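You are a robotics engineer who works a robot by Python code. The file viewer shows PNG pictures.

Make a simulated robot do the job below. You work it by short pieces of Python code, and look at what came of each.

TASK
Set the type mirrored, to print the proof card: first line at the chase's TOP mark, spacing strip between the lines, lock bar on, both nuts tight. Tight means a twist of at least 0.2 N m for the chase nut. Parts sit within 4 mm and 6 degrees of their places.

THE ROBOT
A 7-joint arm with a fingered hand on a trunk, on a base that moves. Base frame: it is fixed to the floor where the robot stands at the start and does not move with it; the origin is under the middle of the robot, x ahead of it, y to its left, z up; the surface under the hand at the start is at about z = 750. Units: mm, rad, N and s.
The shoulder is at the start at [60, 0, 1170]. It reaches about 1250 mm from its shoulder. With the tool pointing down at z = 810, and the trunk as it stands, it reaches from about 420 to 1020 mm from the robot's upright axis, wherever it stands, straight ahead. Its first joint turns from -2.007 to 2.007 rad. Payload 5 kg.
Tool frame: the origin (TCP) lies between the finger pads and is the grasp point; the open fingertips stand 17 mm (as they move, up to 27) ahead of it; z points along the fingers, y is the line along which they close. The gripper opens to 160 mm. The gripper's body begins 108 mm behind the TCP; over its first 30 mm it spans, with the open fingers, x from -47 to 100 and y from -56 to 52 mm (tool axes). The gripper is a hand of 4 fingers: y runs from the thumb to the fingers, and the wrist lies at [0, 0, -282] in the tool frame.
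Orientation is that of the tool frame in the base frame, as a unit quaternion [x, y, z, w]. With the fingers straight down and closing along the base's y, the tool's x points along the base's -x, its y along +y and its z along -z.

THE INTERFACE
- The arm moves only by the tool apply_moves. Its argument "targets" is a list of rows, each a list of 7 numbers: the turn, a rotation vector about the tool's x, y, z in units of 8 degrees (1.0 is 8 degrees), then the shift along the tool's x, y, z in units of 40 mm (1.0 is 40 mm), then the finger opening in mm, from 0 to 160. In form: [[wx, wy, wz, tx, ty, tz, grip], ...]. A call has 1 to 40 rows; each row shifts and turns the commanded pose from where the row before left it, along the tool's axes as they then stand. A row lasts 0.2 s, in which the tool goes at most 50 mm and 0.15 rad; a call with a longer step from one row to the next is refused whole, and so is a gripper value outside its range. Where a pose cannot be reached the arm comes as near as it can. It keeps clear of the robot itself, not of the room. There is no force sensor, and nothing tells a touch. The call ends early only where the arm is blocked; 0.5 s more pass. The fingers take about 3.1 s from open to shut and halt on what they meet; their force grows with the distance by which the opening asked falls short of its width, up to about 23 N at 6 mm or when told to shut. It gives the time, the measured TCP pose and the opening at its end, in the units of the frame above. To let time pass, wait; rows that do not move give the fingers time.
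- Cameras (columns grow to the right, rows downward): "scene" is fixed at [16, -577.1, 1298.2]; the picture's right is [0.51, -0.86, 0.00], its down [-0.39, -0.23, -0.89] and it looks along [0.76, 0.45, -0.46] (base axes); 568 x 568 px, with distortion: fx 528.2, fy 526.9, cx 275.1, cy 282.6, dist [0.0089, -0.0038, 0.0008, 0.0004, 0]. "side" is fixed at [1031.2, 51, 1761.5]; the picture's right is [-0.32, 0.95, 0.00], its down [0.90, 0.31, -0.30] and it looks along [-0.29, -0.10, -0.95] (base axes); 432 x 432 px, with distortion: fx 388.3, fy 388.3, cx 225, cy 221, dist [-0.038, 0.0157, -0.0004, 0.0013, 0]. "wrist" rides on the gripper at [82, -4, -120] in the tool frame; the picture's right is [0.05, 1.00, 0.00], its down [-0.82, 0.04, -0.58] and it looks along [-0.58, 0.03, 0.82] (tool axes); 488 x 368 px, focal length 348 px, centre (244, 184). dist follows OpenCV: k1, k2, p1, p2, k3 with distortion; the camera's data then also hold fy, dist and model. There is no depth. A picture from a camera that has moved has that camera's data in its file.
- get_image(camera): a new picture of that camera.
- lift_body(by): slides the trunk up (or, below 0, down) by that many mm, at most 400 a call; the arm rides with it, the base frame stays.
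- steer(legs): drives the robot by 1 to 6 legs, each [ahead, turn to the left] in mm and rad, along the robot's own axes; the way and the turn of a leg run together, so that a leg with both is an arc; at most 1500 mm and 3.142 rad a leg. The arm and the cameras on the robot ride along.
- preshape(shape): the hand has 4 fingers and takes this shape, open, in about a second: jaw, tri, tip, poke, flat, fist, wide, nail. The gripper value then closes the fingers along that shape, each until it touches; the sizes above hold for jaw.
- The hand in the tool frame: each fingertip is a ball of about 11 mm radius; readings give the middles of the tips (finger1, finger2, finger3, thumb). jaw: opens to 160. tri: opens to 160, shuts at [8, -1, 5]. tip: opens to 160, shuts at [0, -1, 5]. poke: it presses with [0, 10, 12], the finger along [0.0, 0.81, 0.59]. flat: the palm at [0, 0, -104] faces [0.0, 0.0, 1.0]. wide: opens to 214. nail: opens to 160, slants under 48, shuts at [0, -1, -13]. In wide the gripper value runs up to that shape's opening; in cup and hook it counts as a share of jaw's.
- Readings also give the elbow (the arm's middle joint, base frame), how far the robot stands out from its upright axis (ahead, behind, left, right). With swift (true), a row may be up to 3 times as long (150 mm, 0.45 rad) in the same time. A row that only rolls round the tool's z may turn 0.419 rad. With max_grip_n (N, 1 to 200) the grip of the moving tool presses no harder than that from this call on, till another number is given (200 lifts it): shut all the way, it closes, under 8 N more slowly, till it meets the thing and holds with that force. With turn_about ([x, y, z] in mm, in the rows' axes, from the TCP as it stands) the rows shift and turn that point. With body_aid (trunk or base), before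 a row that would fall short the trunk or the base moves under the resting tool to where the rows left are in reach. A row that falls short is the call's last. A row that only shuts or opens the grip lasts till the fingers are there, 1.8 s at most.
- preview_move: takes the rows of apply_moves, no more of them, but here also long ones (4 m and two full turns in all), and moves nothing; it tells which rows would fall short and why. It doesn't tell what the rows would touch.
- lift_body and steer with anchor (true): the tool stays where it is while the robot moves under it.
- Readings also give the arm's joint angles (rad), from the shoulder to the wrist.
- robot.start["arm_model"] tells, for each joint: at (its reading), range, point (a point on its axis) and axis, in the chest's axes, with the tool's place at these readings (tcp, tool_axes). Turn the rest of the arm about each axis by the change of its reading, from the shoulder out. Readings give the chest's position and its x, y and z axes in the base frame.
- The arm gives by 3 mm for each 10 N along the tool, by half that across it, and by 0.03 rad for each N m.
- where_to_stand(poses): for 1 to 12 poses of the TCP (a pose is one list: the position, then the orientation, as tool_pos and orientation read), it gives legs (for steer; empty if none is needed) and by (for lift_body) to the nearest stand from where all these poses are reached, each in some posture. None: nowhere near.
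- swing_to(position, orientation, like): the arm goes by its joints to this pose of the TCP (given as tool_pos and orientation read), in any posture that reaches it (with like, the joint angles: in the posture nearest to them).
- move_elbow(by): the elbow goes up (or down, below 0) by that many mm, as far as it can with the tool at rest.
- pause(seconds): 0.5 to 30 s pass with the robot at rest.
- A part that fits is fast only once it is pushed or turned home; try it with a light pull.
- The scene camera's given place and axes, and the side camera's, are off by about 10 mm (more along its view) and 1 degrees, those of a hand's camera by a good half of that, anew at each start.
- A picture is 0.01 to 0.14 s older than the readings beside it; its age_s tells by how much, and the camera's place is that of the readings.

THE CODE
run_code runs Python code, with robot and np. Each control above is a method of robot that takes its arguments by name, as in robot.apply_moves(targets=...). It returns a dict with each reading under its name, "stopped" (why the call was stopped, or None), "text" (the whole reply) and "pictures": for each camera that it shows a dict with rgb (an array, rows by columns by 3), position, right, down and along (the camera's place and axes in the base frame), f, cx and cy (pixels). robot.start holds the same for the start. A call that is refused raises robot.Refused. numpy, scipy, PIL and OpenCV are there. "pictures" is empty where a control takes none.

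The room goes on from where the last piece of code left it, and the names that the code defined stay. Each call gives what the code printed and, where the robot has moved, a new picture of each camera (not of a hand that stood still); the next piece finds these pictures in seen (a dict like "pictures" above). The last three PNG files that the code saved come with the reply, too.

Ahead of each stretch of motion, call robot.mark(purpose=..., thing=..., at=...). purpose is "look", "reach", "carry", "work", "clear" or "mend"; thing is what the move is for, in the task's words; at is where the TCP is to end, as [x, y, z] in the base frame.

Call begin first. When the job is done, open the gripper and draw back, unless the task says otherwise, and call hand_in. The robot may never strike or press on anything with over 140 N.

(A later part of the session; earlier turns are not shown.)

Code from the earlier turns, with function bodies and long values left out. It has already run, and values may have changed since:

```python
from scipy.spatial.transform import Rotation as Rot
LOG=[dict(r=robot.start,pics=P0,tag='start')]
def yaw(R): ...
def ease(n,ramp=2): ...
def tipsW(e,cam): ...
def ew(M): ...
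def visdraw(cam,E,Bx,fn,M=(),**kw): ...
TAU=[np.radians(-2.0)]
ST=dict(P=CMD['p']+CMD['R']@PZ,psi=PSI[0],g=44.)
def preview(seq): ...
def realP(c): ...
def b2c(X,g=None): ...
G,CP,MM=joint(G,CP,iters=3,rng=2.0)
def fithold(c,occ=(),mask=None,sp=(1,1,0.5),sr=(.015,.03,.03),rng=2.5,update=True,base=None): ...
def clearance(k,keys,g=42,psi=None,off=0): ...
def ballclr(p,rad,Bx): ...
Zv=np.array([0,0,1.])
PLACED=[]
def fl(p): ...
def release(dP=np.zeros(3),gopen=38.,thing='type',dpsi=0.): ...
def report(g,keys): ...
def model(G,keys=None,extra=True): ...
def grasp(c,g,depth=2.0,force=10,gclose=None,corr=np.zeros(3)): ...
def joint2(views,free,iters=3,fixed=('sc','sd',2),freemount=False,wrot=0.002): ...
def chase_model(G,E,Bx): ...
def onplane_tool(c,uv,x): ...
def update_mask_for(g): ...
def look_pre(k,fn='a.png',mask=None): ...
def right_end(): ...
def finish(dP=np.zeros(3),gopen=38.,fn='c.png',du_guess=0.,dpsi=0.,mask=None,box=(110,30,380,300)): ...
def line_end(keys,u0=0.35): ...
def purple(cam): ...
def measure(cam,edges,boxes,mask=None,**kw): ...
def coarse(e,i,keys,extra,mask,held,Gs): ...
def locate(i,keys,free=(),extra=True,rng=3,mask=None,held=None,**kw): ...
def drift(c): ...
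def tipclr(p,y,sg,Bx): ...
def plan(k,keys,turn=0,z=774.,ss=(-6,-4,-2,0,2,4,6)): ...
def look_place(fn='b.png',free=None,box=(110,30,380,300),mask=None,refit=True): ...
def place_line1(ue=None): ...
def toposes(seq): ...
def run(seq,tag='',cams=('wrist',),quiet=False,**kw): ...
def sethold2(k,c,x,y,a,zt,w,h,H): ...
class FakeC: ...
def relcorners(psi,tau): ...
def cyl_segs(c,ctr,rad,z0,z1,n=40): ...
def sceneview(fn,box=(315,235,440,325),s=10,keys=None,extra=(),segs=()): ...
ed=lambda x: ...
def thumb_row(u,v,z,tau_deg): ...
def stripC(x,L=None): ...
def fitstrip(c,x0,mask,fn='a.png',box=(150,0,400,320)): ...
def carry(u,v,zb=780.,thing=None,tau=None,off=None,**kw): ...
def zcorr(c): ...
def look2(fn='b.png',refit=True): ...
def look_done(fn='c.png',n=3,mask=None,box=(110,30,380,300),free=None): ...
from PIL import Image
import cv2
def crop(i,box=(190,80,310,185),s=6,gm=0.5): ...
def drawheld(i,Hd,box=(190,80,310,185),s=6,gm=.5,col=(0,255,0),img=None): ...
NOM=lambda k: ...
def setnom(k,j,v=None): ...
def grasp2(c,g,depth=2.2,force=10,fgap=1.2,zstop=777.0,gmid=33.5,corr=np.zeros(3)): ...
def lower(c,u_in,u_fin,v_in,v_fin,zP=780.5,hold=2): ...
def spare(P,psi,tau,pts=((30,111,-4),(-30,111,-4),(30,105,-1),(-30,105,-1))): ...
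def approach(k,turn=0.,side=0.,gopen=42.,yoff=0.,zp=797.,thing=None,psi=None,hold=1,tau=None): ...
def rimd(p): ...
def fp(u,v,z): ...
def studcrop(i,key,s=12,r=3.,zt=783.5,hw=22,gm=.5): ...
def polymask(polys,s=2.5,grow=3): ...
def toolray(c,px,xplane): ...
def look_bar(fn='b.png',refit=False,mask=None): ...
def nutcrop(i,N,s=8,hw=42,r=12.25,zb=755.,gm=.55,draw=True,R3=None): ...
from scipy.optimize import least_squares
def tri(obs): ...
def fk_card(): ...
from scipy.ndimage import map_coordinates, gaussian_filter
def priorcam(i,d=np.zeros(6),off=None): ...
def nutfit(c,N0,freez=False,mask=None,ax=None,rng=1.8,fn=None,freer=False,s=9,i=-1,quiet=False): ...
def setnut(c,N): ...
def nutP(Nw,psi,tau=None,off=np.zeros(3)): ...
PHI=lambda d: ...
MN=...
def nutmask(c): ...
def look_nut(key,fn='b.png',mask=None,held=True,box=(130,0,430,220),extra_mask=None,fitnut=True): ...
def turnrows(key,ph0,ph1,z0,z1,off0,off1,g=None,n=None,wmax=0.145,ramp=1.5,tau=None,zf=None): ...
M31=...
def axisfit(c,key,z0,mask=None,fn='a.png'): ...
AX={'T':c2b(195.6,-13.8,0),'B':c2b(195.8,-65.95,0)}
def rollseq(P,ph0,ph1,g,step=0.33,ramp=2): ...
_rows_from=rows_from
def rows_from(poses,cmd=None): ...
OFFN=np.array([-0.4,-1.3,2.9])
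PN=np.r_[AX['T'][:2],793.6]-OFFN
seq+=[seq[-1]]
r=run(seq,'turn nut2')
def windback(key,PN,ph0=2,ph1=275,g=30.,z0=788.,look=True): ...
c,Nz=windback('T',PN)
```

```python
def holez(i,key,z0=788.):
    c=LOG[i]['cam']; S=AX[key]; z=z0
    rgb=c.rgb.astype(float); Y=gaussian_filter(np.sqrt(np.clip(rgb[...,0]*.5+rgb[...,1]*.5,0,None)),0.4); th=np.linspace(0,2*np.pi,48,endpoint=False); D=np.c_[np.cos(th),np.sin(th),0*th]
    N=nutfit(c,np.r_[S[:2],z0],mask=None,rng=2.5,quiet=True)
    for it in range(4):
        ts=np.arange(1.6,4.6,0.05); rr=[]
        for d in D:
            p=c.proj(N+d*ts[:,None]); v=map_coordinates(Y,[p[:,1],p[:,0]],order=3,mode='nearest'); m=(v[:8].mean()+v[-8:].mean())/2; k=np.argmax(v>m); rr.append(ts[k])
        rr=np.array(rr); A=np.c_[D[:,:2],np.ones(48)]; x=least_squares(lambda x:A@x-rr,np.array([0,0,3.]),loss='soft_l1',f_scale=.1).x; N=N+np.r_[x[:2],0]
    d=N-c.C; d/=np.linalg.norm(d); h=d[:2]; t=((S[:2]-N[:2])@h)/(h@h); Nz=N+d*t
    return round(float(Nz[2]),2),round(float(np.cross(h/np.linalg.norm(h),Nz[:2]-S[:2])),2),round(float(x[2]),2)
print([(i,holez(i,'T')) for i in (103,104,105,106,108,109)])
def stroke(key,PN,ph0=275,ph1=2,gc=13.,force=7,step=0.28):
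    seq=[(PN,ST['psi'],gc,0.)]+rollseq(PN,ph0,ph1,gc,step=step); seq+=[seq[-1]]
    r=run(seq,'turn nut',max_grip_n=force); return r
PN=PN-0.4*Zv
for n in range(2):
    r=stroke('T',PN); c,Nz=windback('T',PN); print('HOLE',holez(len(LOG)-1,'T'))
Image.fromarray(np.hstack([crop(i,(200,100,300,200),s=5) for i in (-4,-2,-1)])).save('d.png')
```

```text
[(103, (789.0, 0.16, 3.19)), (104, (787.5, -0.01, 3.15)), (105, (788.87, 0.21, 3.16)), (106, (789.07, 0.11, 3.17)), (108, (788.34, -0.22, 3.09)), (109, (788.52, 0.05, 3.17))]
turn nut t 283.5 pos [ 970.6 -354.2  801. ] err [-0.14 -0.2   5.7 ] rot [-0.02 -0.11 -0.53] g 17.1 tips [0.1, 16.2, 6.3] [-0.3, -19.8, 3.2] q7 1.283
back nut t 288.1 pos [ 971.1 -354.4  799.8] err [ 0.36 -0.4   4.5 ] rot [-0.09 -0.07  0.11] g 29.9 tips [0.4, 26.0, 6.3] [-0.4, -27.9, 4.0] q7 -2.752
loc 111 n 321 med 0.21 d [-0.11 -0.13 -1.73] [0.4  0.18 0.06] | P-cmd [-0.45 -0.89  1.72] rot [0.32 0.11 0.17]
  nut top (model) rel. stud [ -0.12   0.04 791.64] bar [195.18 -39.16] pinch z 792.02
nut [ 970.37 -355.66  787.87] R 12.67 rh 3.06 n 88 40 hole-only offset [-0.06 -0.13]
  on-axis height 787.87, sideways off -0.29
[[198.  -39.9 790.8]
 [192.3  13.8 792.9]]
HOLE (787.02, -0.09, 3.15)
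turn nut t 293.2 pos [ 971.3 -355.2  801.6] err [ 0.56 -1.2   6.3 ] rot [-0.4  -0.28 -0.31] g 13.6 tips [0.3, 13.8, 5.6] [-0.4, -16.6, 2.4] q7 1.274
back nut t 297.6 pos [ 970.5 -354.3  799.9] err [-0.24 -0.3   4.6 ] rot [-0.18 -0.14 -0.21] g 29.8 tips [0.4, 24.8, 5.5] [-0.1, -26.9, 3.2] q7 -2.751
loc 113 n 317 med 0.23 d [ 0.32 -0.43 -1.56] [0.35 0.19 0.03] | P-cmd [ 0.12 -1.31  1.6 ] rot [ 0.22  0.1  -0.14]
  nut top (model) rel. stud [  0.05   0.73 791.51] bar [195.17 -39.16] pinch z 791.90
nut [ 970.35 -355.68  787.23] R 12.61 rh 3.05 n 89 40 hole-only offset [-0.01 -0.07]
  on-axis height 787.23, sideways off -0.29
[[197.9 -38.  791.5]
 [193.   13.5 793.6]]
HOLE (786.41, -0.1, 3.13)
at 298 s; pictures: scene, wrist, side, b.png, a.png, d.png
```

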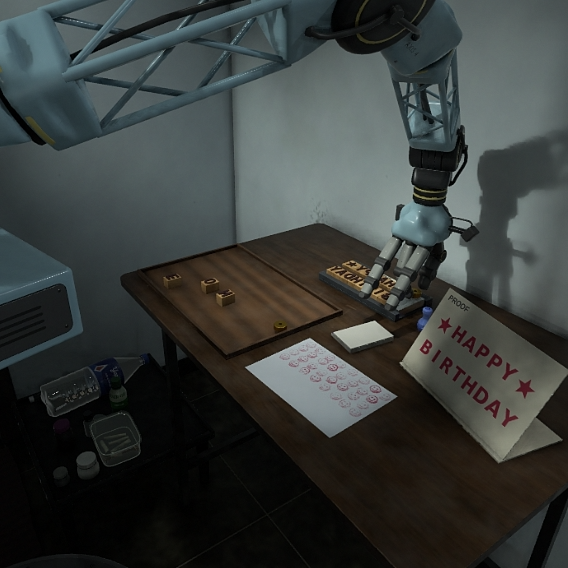

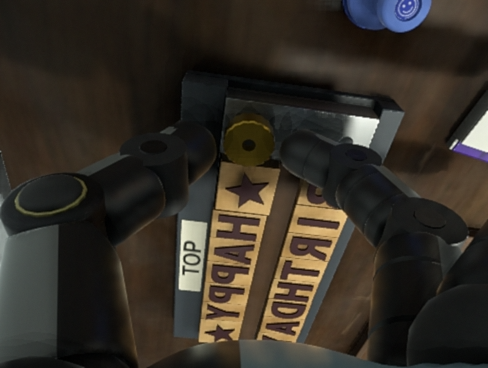

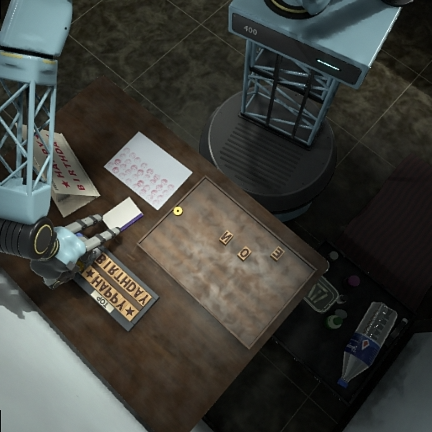

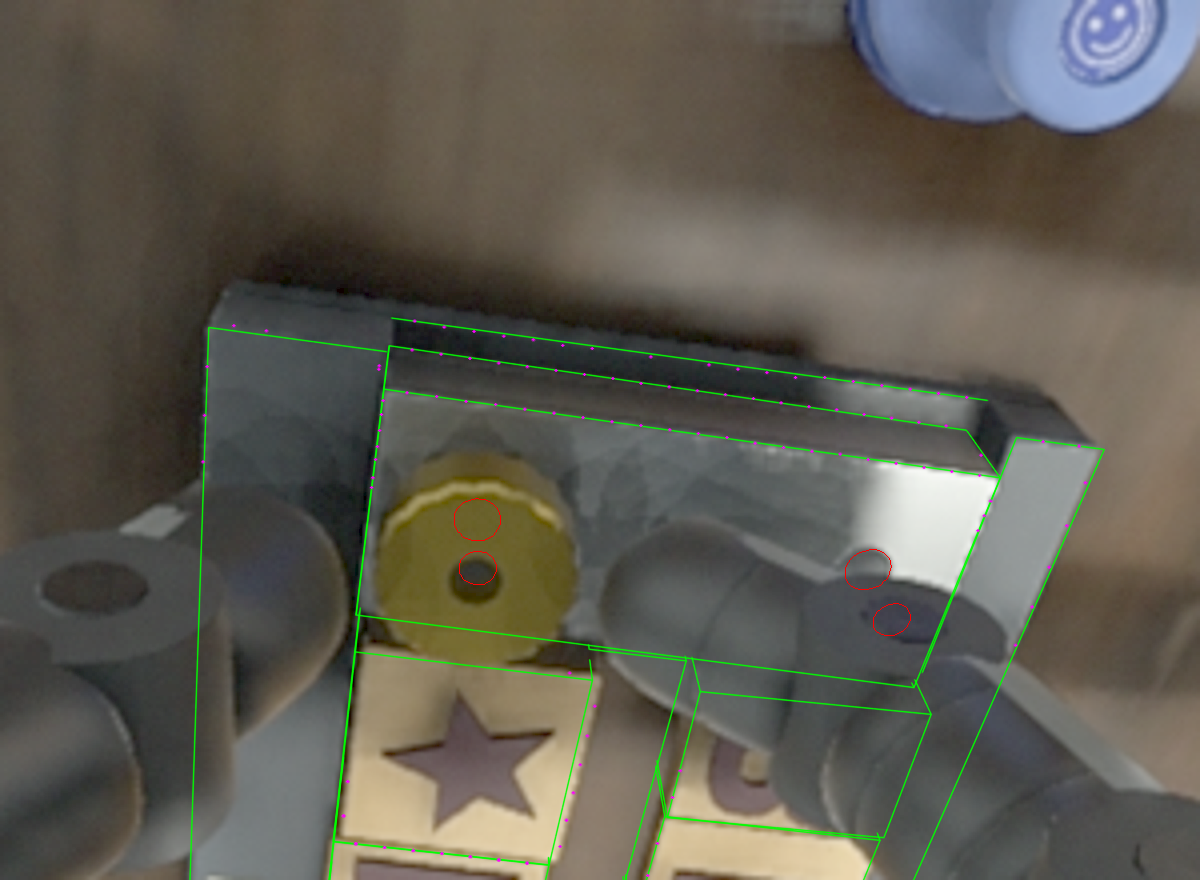

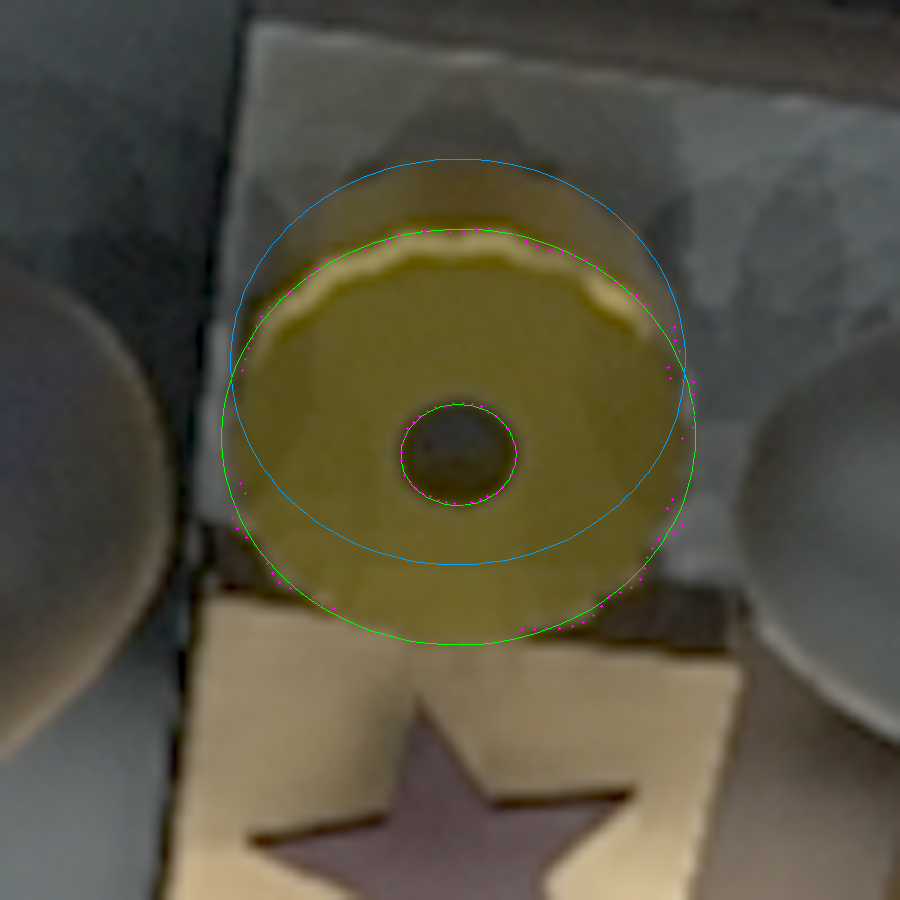

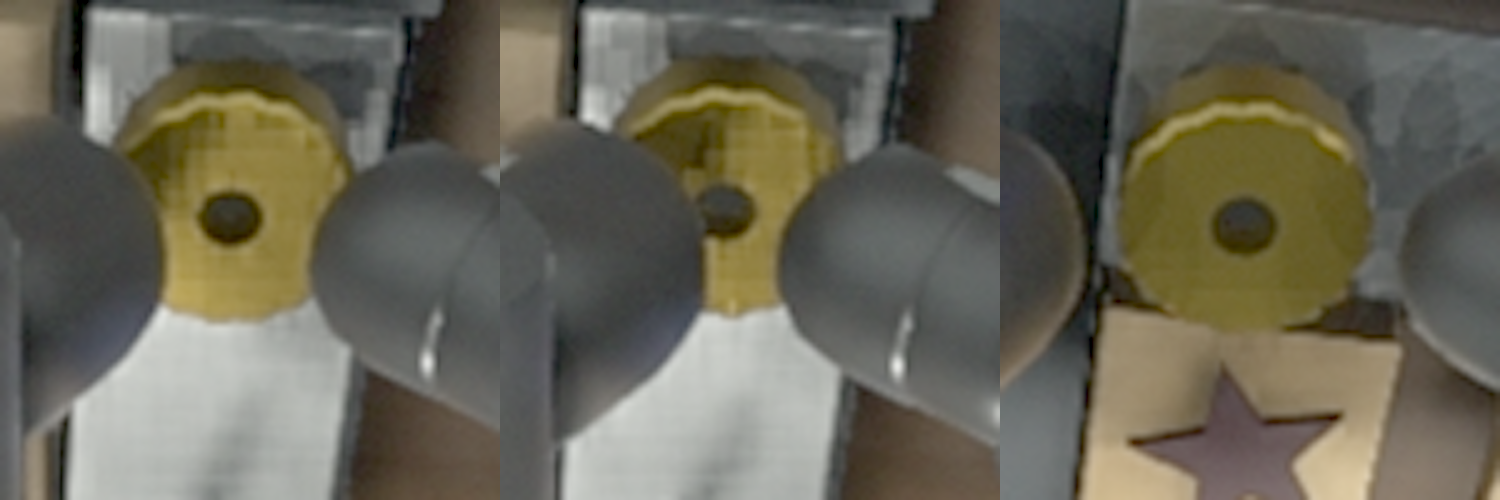

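```python
i=len(LOG)-1; c0=LOG[i]['cam']
def ringmask(key,z=788.):
    def f(c):
        th=np.linspace(0,2*np.pi,40); S=AX[key]
        pts=np.vstack([c.proj(np.c_[S[0]+13.5*np.cos(th),S[1]+13.5*np.sin(th),0*th+zz]) for zz in (z+1,z-12)])
        m=np.zeros((368,488),np.uint8); cv2.fillConvexPoly(m,cv2.convexHull(np.round(pts).astype(np.int32)),1); return cv2.dilate(m,np.ones((5,5),np.uint8))>0
    return f
for i in (106,109,111,113):
    m=M31|ringmask('T')(LOG[i]['cam'])
    c,g=locate(i,PLACED,['S1x','S1y','S1a'],soft=[k+q for k in ('H2','I','B') for q in 'xya']+['bx','by','ba','sx','sy','sa'],extra=['strip','bar'],mask=m,rng=4)
    report(g,['H2','S1']); print('  hole',holez(i,'T'))
E,Bx=model(g,PLACED,['strip','bar']); visdraw(c,E,Bx,'b.png',LOG[i]['M'],gamma=0.5,box=(150,60,420,350),s=4)
```

```text
loc 106 n 249 med 0.17 d [-0.48 -0.31 -0.73] [ 0.17 -0.02 -0.02] | P-cmd [-1.05 -1.56  1.63] rot [ 0.14 -0.14  0.12]
  H2 u 133.33 (122.29..144.37) v -16.25 yaw 0.08
  S1 u 160.94 (144.37..177.51) v -16.25 yaw 0.15
  hole (788.63, 0.28, 3.17)
loc 109 n 302 med 0.12 d [-0.08 -0.46 -0.88] [0.14 0.03 0.06] | P-cmd [-0.44 -0.93  2.54] rot [ 0.02 -0.02  0.29]
  H2 u 133.83 (122.79..144.87) v -16.32 yaw -0.14
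  S1 u 161.41 (144.84..177.98) v -16.43 yaw -0.17
  hole (788.17, 0.22, 3.17)
loc 111 n 282 med 0.14 d [-0.34 -0.18 -1.47] [ 0.33  0.13 -0.02] | P-cmd [-0.67 -0.95  1.97] rot [0.25 0.06 0.09]
  H2 u 133.18 (122.14..144.22) v -16.25 yaw -0.07
  S1 u 160.73 (144.16..177.30) v -17.06 yaw -0.18
  hole (787.06, 0.11, 3.15)
loc 113 n 275 med 0.16 d [ 0.07 -0.46 -1.43] [ 0.31  0.08 -0.04] | P-cmd [-0.11 -1.34  1.72] rot [ 0.18 -0.01 -0.21]
  H2 u 133.19 (122.15..144.23) v -16.25 yaw -0.09
  S1 u 160.86 (144.29..177.43) v -17.47 yaw 0.41
  hole (786.4, 0.11, 3.14)
at 298 s; pictures: b.png
```

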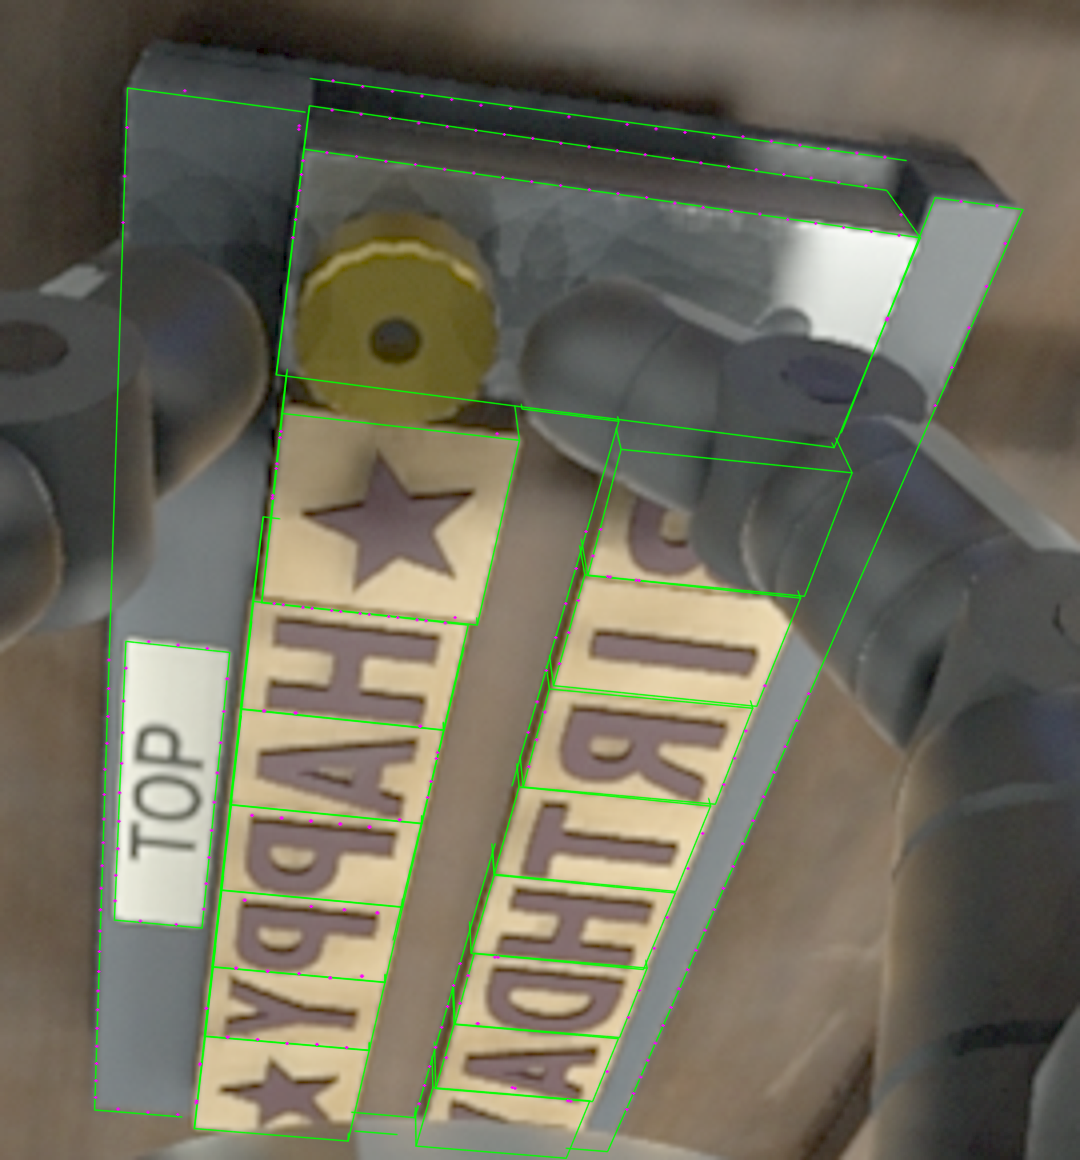

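```python
for q in ('S1x','S1y','S1a','sx','sy','sa','bx','by','ba'): G[q]=g[q]
def look_axis(key,z0=786.,mask=None,others=(),fn='b.png'):
    i=len(LOG)-1; mask=M31 if mask is None else mask; c0=priorcam(i,off=OFFN); del LOG[i]['d']; m=mask|ringmask(key,z0)(c0)
    for o in others: m=m|ringmask(o,785.)(c0)
    c,g=locate(i,PLACED,[],soft=[k+q for k in ('S1','H2','I','B') for q in 'xya']+['bx','by','ba','sx','sy','sa'],extra=['strip','bar'],mask=m,rng=4)
    report(g,['S1','B']); hz=holez(i,key,z0); S=b2c(AX[key]); print('  HOLE',hz,'pinch',np.round(b2c(realP(c))-[S[0],S[1],0],2))
    E,Bx=model(g,PLACED,['strip','bar']); visdraw(c,E,Bx,fn,LOG[i]['M'],gamma=0.5,box=(130,40,430,260),s=4); return c,g,hz
def stroke(key,PN,ph0=275,ph1=2,gc=10.,force=7,step=0.28):
    seq=([(PN,ST['psi'],ST['g'],0.)] if np.linalg.norm(PN-ST['P'])>.1 else [])+[(PN,ST['psi'],gc,0.)]+rollseq(PN,ph0,ph1,gc,step=step); seq+=[seq[-1]]
    return run(seq,'turn nut',max_grip_n=force)
def windback(key,PU,ph0=2,ph1=275,g=28.):
    seq=[(PU,ST['psi'],g,0.),(PU,ST['psi'],g,0.),(PU,ST['psi'],g,0.)]+rollseq(PU,ph0,ph1,g,step=0.40); seq+=[seq[-1]]
    return run(seq,'back nut')
PU=PN+2.6*Zv
for n in range(2):
    r=stroke('T',PN); r=windback('T',PU); c,g,hz=look_axis('T')
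Image.fromarray(np.hstack([crop(i,(200,100,300,200),s=5) for i in (-4,-2,-1)])).save('d.png')
```

```text
turn nut t 302.6 pos [ 970.  -355.6  800.9] err [-0.74 -1.6   5.6 ] rot [-0.11  0.02 -0.19] g 12.7 tips [-0.2, 13.3, 4.6] [0.1, -14.0, 2.2] q7 1.278
back nut t 306.6 pos [ 972.2 -352.8  801.3] err [1.46 1.2  3.4 ] rot [-0.32  0.05  0.21] g 27.7 tips [-0.1, 24.9, 5.7] [0.0, -25.4, 3.8] q7 -2.747
loc 115 n 287 med 0.16 d [-0.71 -0.45 -1.23] [ 0.21  0.13 -0.04] | P-cmd [-0.06 -0.56  2.03] rot [0.02 0.11 0.04]
  S1 u 161.57 (145.00..178.14) v -17.34 yaw 0.03
  B u 167.01 (155.97..178.05) v -63.48 yaw 1.40
  HOLE (785.74, 0.15, 3.21) pinch [ -0.81   0.03 794.93]
turn nut t 311.7 pos [ 969.8 -356.7  798.9] err [-0.94 -2.7   3.6 ] rot [-0.13 -0.09 -0.53] g 13.7 tips [-0.8, 12.3, 3.7] [-0.4, -12.4, 1.5] q7 1.283
back nut t 315.8 pos [ 972.1 -354.4  801. ] err [ 1.36 -0.4   3.1 ] rot [-0.12 -0.23 -0.05] g 28.7 tips [-0.1, 24.9, 6.0] [-0.7, -26.5, 3.9] q7 -2.745
loc 117 n 265 med 0.15 d [-0.91  0.04 -0.97] [ 0.32  0.07 -0.07] | P-cmd [-0.56 -0.6   1.77] rot [ 0.26 -0.07 -0.05]
  S1 u 161.49 (144.92..178.06) v -17.51 yaw -0.21
  B u 167.00 (155.96..178.04) v -63.46 yaw 1.43
  HOLE (784.95, 0.15, 3.31) pinch [ -0.59  -0.42 794.67]
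at 316 s; pictures: scene, wrist, side, b.png, d.png
```

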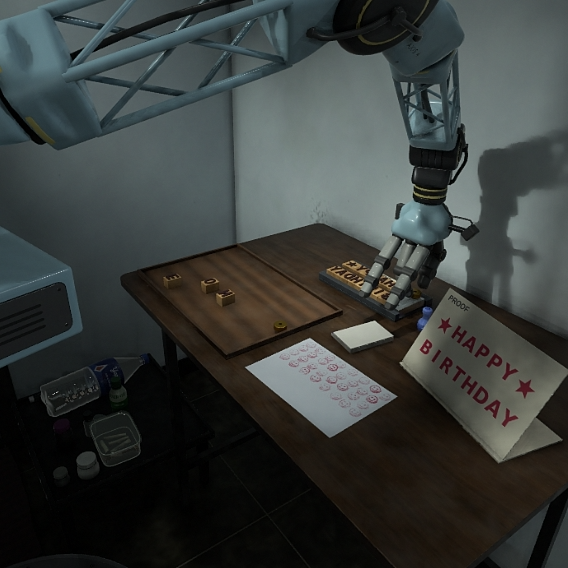

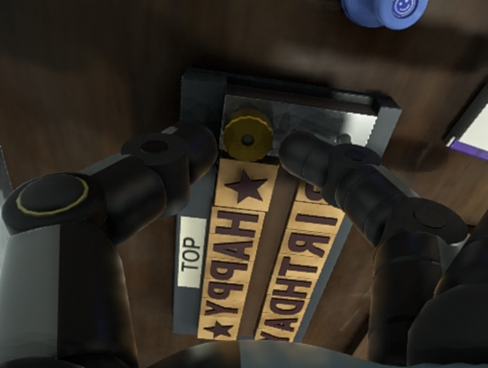

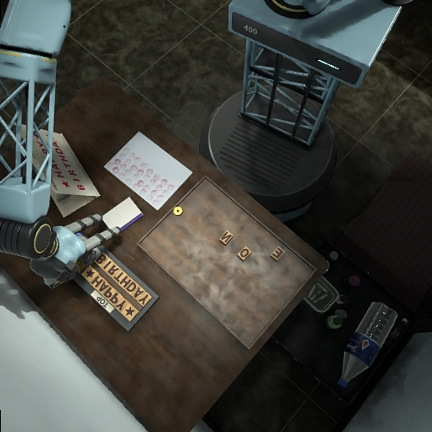

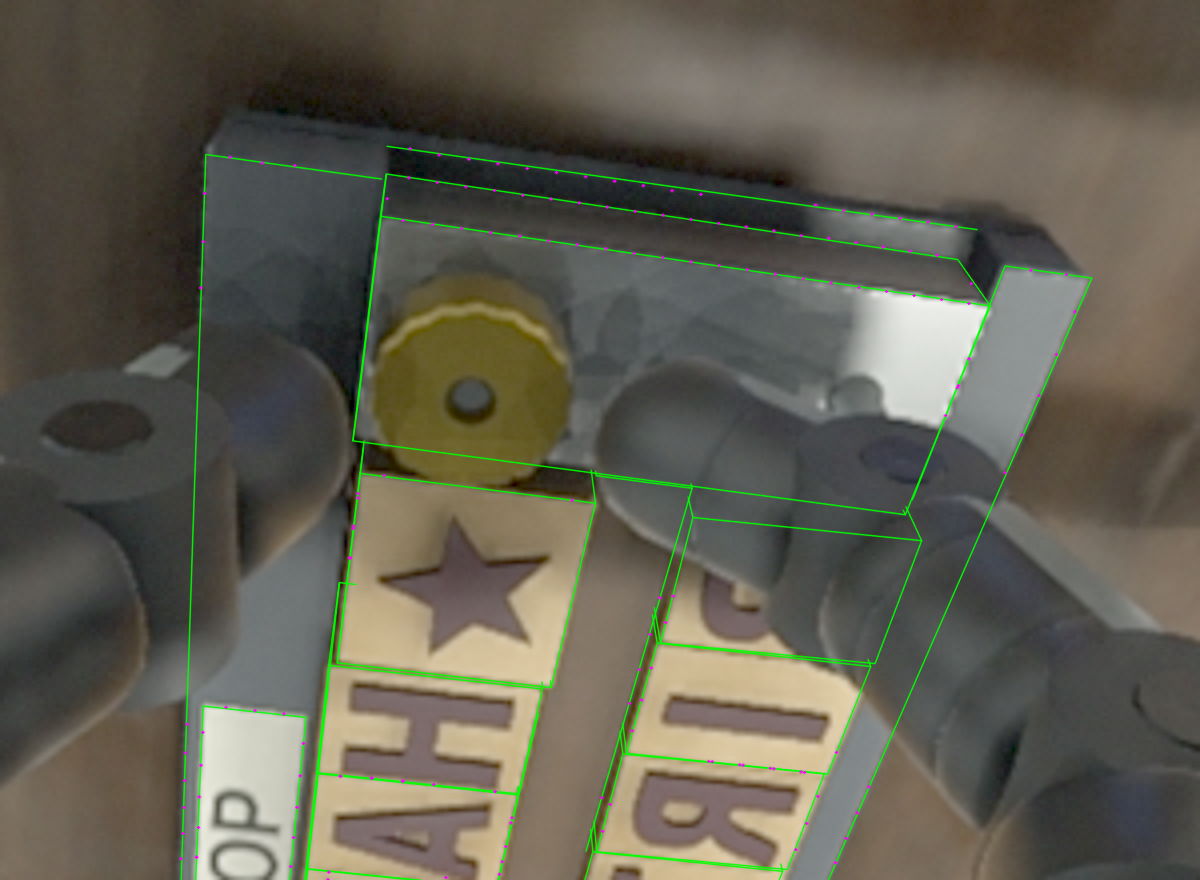

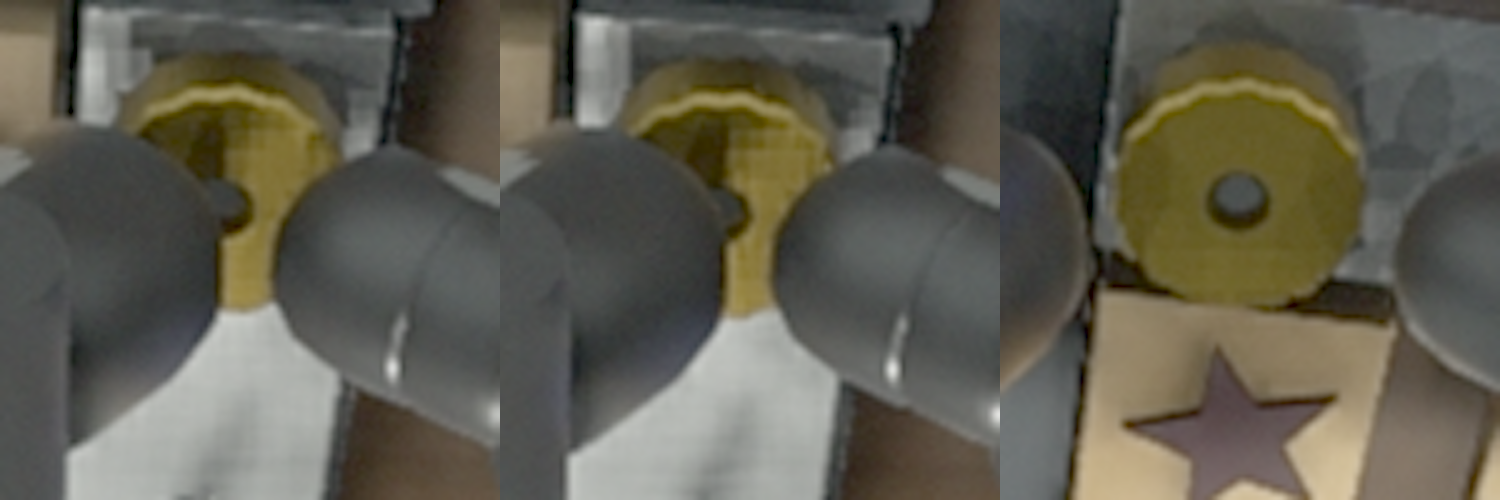

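```python
r=stroke('T',PN-0.4*Zv,gc=9.)
PL=np.r_[AX['T'][:2],784.9]-np.array([-0.6,-1.2,2.6])
seq=[(PU,ST['psi'],31.,0.)]*3+rollseq(PU,2,119,31.,step=0.40)
seq+=[(PU+(PL-PU)*f,PHI(119),31.,0.) for f in (0.3,0.7,0.95,1,1)]
r=run(seq,'back nut'); c,g,hz=look_axis('T',784.5); print(np.round(b2c(np.array(tipsW(LOG[-1],c))),1))
Image.fromarray(np.hstack([crop(i,(200,100,300,200),s=7) for i in (-2,-1)])).save('d.png')
```

```text
turn nut t 321.2 pos [ 972.  -354.   800.1] err [ 1.26 -0.    5.2 ] rot [-0.29 -0.3  -0.31] g 10.1 tips [0.0, 17.3, 7.0] [-0.2, -18.8, 4.4] q7 1.295
back nut t 324.8 pos [ 971.4 -353.5  790.7] err [0.46 0.6  3.4 ] rot [-0.07 -0.25  0.01] g 31.3 tips [0.3, 25.8, 6.8] [-0.1, -28.5, 3.7] q7 -0.393
loc 119 n 201 med 0.19 d [-0.35 -0.82  0.13] [ 0.11  0.02 -0.08] | P-cmd [-0.54 -1.43  3.1 ] rot [ 0.08 -0.13 -0.12]
  S1 u 161.58 (145.01..178.15) v -17.45 yaw -0.36
  B u 167.23 (156.19..178.27) v -63.67 yaw 1.01
  HOLE (785.51, -0.23, 3.43) pinch [  0.19   0.14 785.4 ]
[[109.5  81.6 805.8]
 [183.1   8.8 783.7]
 [161.9 109.8 805.8]
 [209.6 -38.6 786.6]]
at 325 s; pictures: scene, wrist, side, b.png, d.png
```

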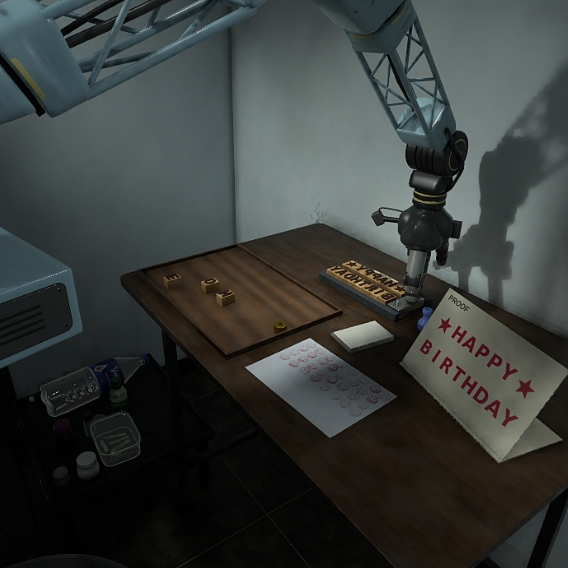

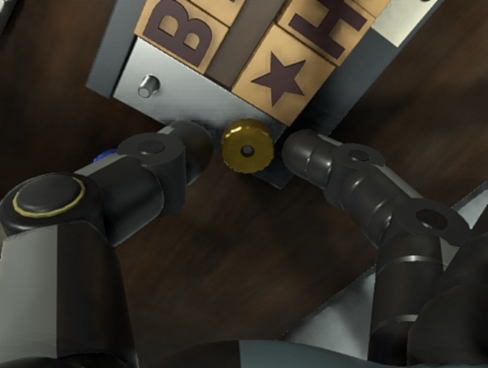

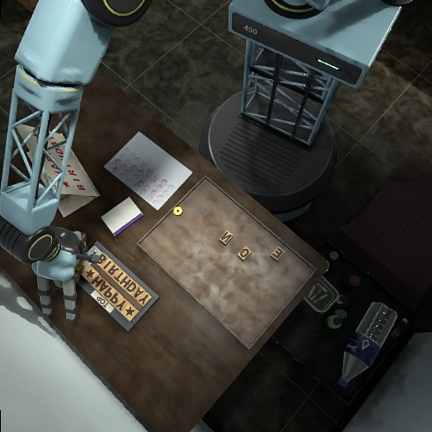

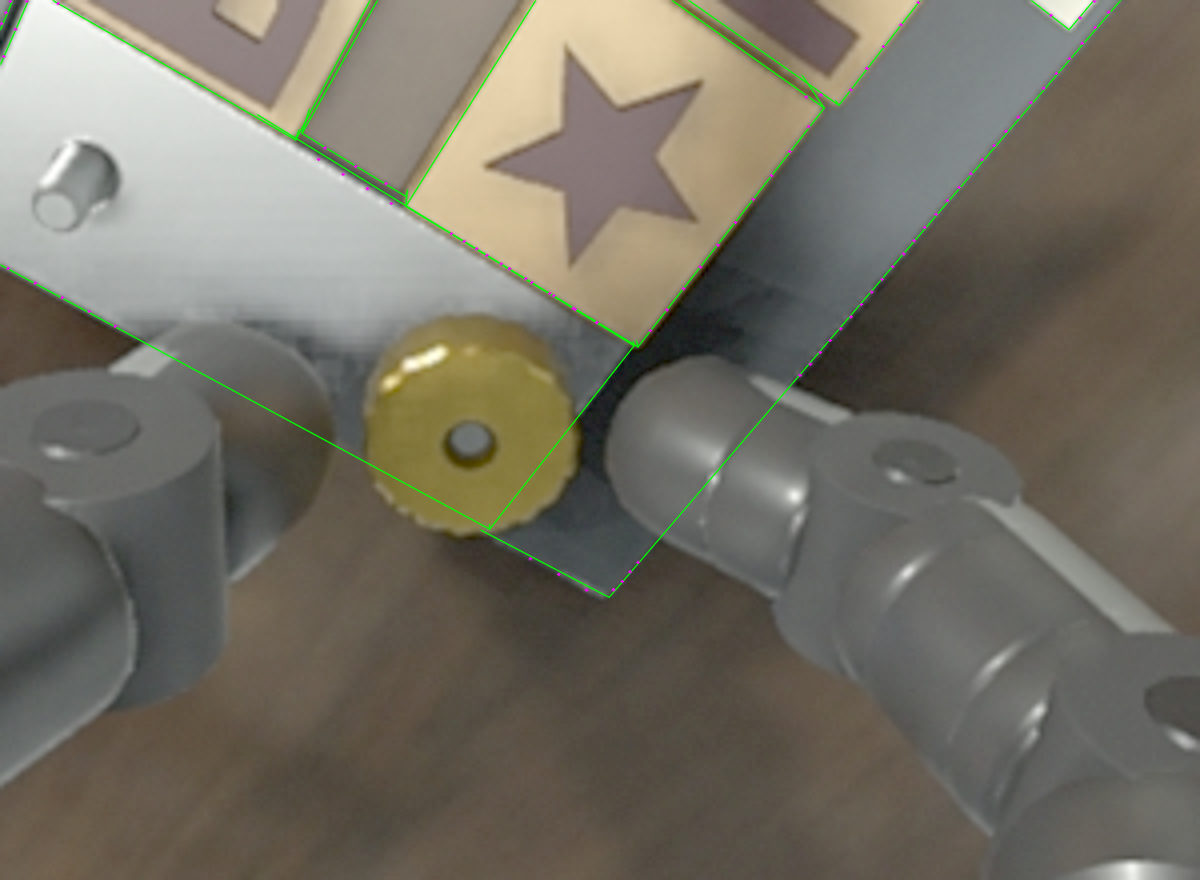

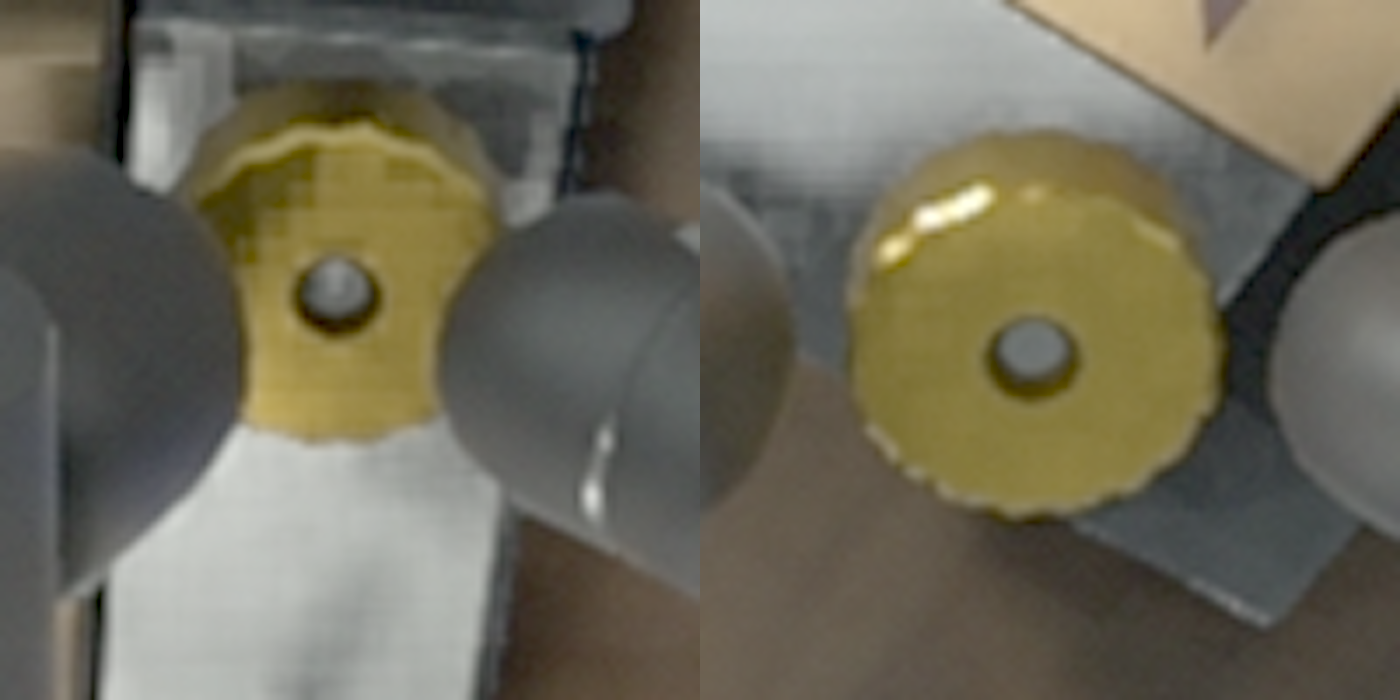

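```python
PL=PL-0.5*Zv
r=run([(PL,ST['psi'],31.,0.),(PL,ST['psi'],10.,0.),(PL,ST['psi'],10.,0.)],'firm grip',max_grip_n=200); print(r['fingertips'])
seq=rollseq(PL,119,72,10.,step=0.11); seq+=[seq[-1]]*2
r=run(seq,'tighten'); print(r['fingertips'],r['joint angles'])
Image.fromarray(np.hstack([crop(i,(190,95,310,205),s=6) for i in (-2,-1)])).save('d.png')
```

```text
firm grip t 326.5 pos [ 971.6 -354.8  790.8] err [ 0.66 -0.7   4.  ] rot [ 0.    0.   -0.31] g 20.1 tips [-0.2, 19.2, 5.9] [-0.1, -21.0, 3.3] q7 -0.389
[[29.8, 107.1, -0.8], [-0.2, 19.2, 5.9], [-29.5, 107.3, -0.9], [-0.1, -21.0, 3.3]]
tighten t 329.0 pos [ 971.7 -354.4  790.9] err [ 0.76 -0.3   4.1 ] rot [-0.16 -0.2  -0.  ] g 20.2 tips [-0.2, 19.2, 5.9] [-0.1, -21.0, 3.3] q7 0.276
[[29.9, 95.3, 3.7], [-0.2, 19.2, 5.9], [-29.8, 98.2, 4.6], [-0.1, -21.0, 3.3]] [0.209, 1.056, -0.017, 1.33, 0.017, 0.75, 0.276]
at 329 s; pictures: scene, wrist, side, d.png
```

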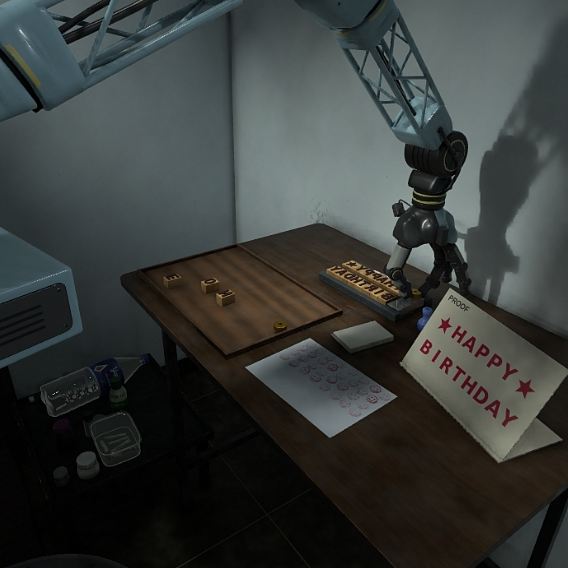

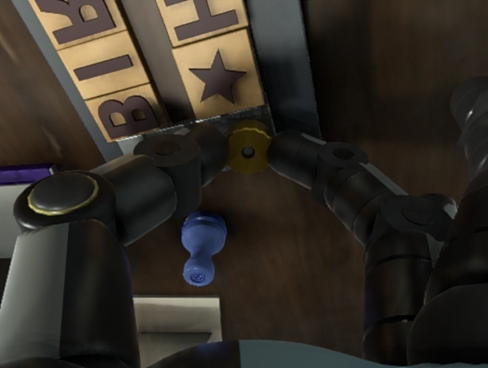

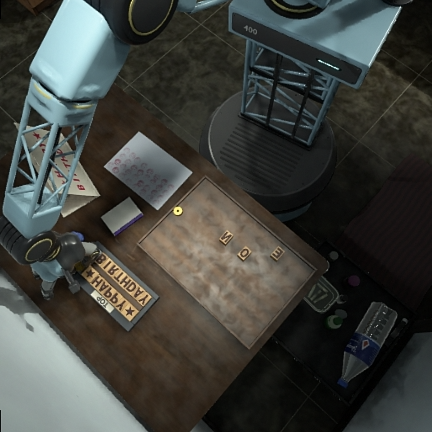

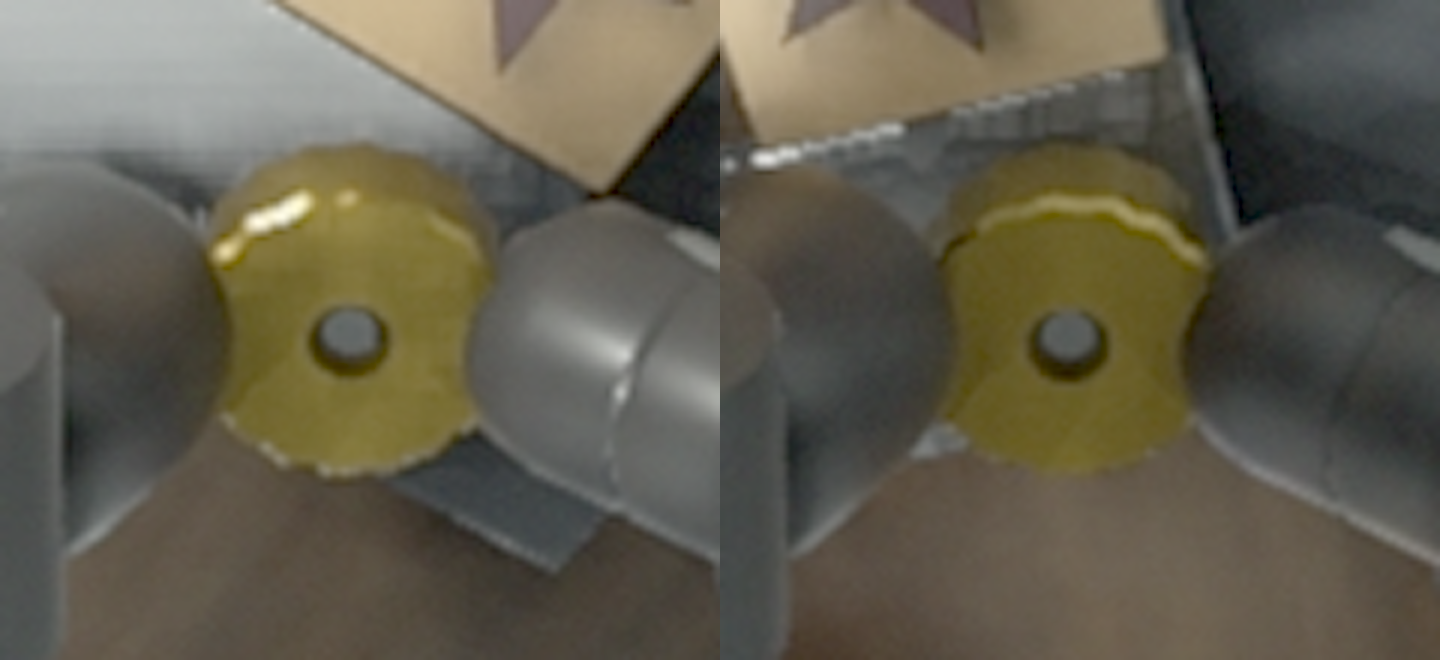

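```python
def camfor(i,key,mask=MN,z0=785.,others=()):
    if 'G' not in LOG[i]:
        c0=priorcam(i,off=OFFN); del LOG[i]['d']; m=mask|ringmask(key,z0)(c0)
        for o in others: m=m|ringmask(o,785.)(c0)
        locate(i,PLACED,[],soft=[k+q for k in ('S1','H2','I','B') for q in 'xya']+['bx','by','ba','sx','sy','sa'],extra=['strip','bar'],mask=m,rng=4)
    return LOG[i]['cam']
def polar(i,key,z0=785.,world=False,s=14):
    c=LOG[i]['cam']; hz=holez(i,key,z0); N=nutfit(c,np.r_[AX[key][:2],hz[0]],rng=1.0,quiet=True)
    ph=np.degrees(yaw(c.tool[1])-G['ca']); a=np.radians(np.arange(0,360,0.25)+(0 if world else ph))+G['ca']; rr=np.arange(10,15,1/s)
    X=N[None,None,:]+np.stack([np.cos(a)[None,:]*rr[:,None],np.sin(a)[None,:]*rr[:,None],np.full((len(rr),len(a)),-0.8)],-1)
    p=c.proj(X).astype(np.float32); im=cv2.remap(c.rgb,p[...,0],p[...,1],cv2.INTER_CUBIC); im=(255*(im/255.)**.55).astype(np.uint8)
    im=np.ascontiguousarray(im)
    for d in range(0,360,18): cv2.line(im,(d*4,0),(d*4,6),(255,0,0),1)
    cv2.putText(im,'%d phi %.1f z %.2f'%(i,ph%360,hz[0]),(2,20),0,0.45,(0,255,255),1); return im
n=len(LOG)
for i in (n-2,n-1): camfor(i,'T')
camfor(107,'T',z0=789.)
Image.fromarray(np.vstack([polar(i,'T',z) for i,z in ((107,789),(108,788.3),(n-3,785),(n-2,785),(n-1,785))])).save('d.png')
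```

```text
loc 120 n 250 med 0.18 d [-0.62 -0.39 -0.48] [ 0.23 -0.   -0.08] | P-cmd [-0.87 -1.62  2.68] rot [ 0.16  0.01 -0.28]
loc 121 n 229 med 0.12 d [-0.29 -0.22 -1.4 ] [ 0.31  0.74 -0.11] | P-cmd [-0.47 -0.96  1.97] rot [ 0.18  0.64 -0.13]
loc 107 n 281 med 0.12 d [-0.26 -0.15 -0.51] [ 0.15 -0.04 -0.09] | P-cmd [-0.93 -1.52  1.96] rot [ 0.07 -0.18 -0.01]
at 329 s; pictures: d.png
```

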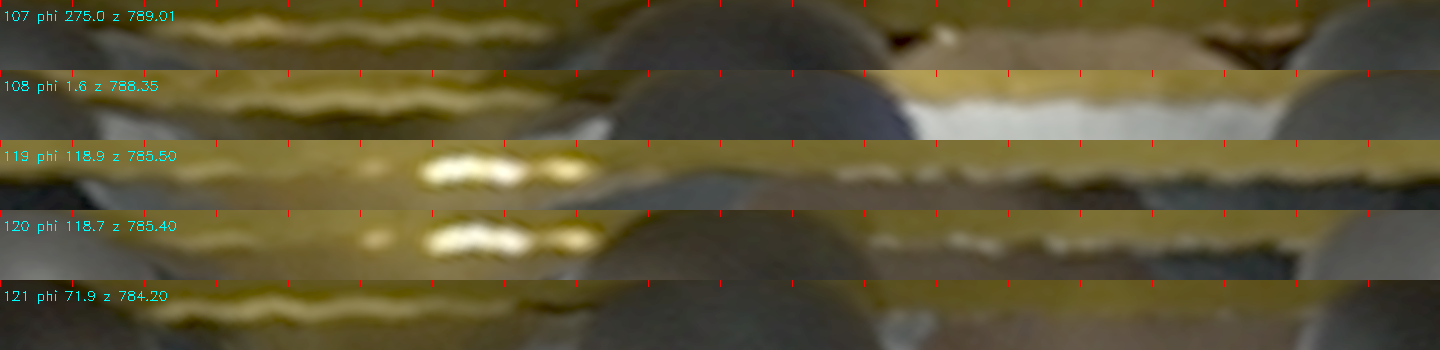

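```python
r=run([(PL,ST['psi'],30.,0.)],'open'); print(r['fingertips'],r['joint angles'])
c,g,hz=look_axis('T',784.5)
def relyaw(i,j,box=(30,0,330,112),z=776.8):
    # rotation of the hand about the vertical between two pictures, from the type faces
    ci,cj=LOG[i]['cam'],LOG[j]['cam']; a=cv2.cvtColor(ci.rgb,cv2.COLOR_RGB2GRAY); b=cv2.cvtColor(cj.rgb,cv2.COLOR_RGB2GRAY)
    return a,b
def trackpose(i,j,mask=None):
    ci=LOG[i]['cam']; a=cv2.cvtColor(LOG[i]['pics']['wrist']['rgb'],cv2.COLOR_RGB2GRAY); b=cv2.cvtColor(LOG[j]['pics']['wrist']['rgb'],cv2.COLOR_RGB2GRAY)
    m=(~(MN|M31 if mask is None else mask)).astype(np.uint8); m=cv2.erode(m,np.ones((17,17),np.uint8)); m[110:185,210:290]=0
    p=cv2.goodFeaturesToTrack(a,200,0.02,6,mask=m); q,st,er=cv2.calcOpticalFlowPyrLK(a,b,p,None,winSize=(13,13),maxLevel=2)
    p=p[st[:,0]==1,0].astype(float); q=q[st[:,0]==1,0].astype(float)
    X=ci.onz(p,776.8); uv=b2c(X); top=(uv[:,0]<179)&(uv[:,0]>0)&(uv[:,1]<1)&(uv[:,1]>-81); X2=ci.onz(p,762.); X=np.where(top[:,None],X,X2)
    p0=ci.tool[0]
    def f(x): return np.r_[(ci.proj(p0+Rot.from_rotvec(-x[3:]).apply(X-p0-x[:3]))-q).ravel(),x[3:5]/0.004*0.15]
    o=least_squares(f,np.zeros(6),loss='soft_l1',f_scale=0.15,x_scale='jac'); print('n',len(p),'med res',round(float(np.median(abs(o.fun))),3),'hand moved',o.x[:3],'rot deg',np.round(np.degrees(o.x[3:]),3)); return o.x
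n=len(LOG); x=trackpose(n-2,n-1); print('torque est',-x[5]/0.03)
x=trackpose(n-4,n-3)
Image.fromarray(np.vstack([polar(i,'T',785,world=True) for i in (n-4,n-3,n-2,n-1)])).save('d.png')
```

```text
open t 330.3 pos [ 971.9 -354.5  791. ] err [ 0.96 -0.4   4.2 ] rot [-0.36 -0.04 -0.26] g 30.3 tips [0.5, 24.6, 6.3] [1.1, -27.3, 3.6] q7 0.279
[[29.9, 95.3, 3.7], [0.5, 24.6, 6.3], [-29.8, 98.2, 4.6], [1.1, -27.3, 3.6]] [0.209, 1.056, -0.019, 1.33, 0.017, 0.75, 0.279]
loc 122 n 214 med 0.13 d [-0.21 -0.2  -1.44] [ 0.32  0.76 -0.13] | P-cmd [-0.32 -1.04  2.03] rot [ 0.11  0.72 -0.31]
  S1 u 161.18 (144.61..177.75) v -17.45 yaw -0.67
  B u 167.18 (156.14..178.22) v -63.67 yaw 0.06
  HOLE (784.0, -0.0, 3.46) pinch [ -0.25   0.2  783.83]
n 72 med res 0.093 hand moved [ 0.11 -0.08  0.16] rot deg [-0.07 -0.07 -0.17]
torque est 0.1020728029423757
n 63 med res 0.204 hand moved [-0.28 -0.22 -0.95] rot deg [-0.12  0.19 -0.17]
at 330 s; pictures: scene, wrist, side, b.png, d.png
```

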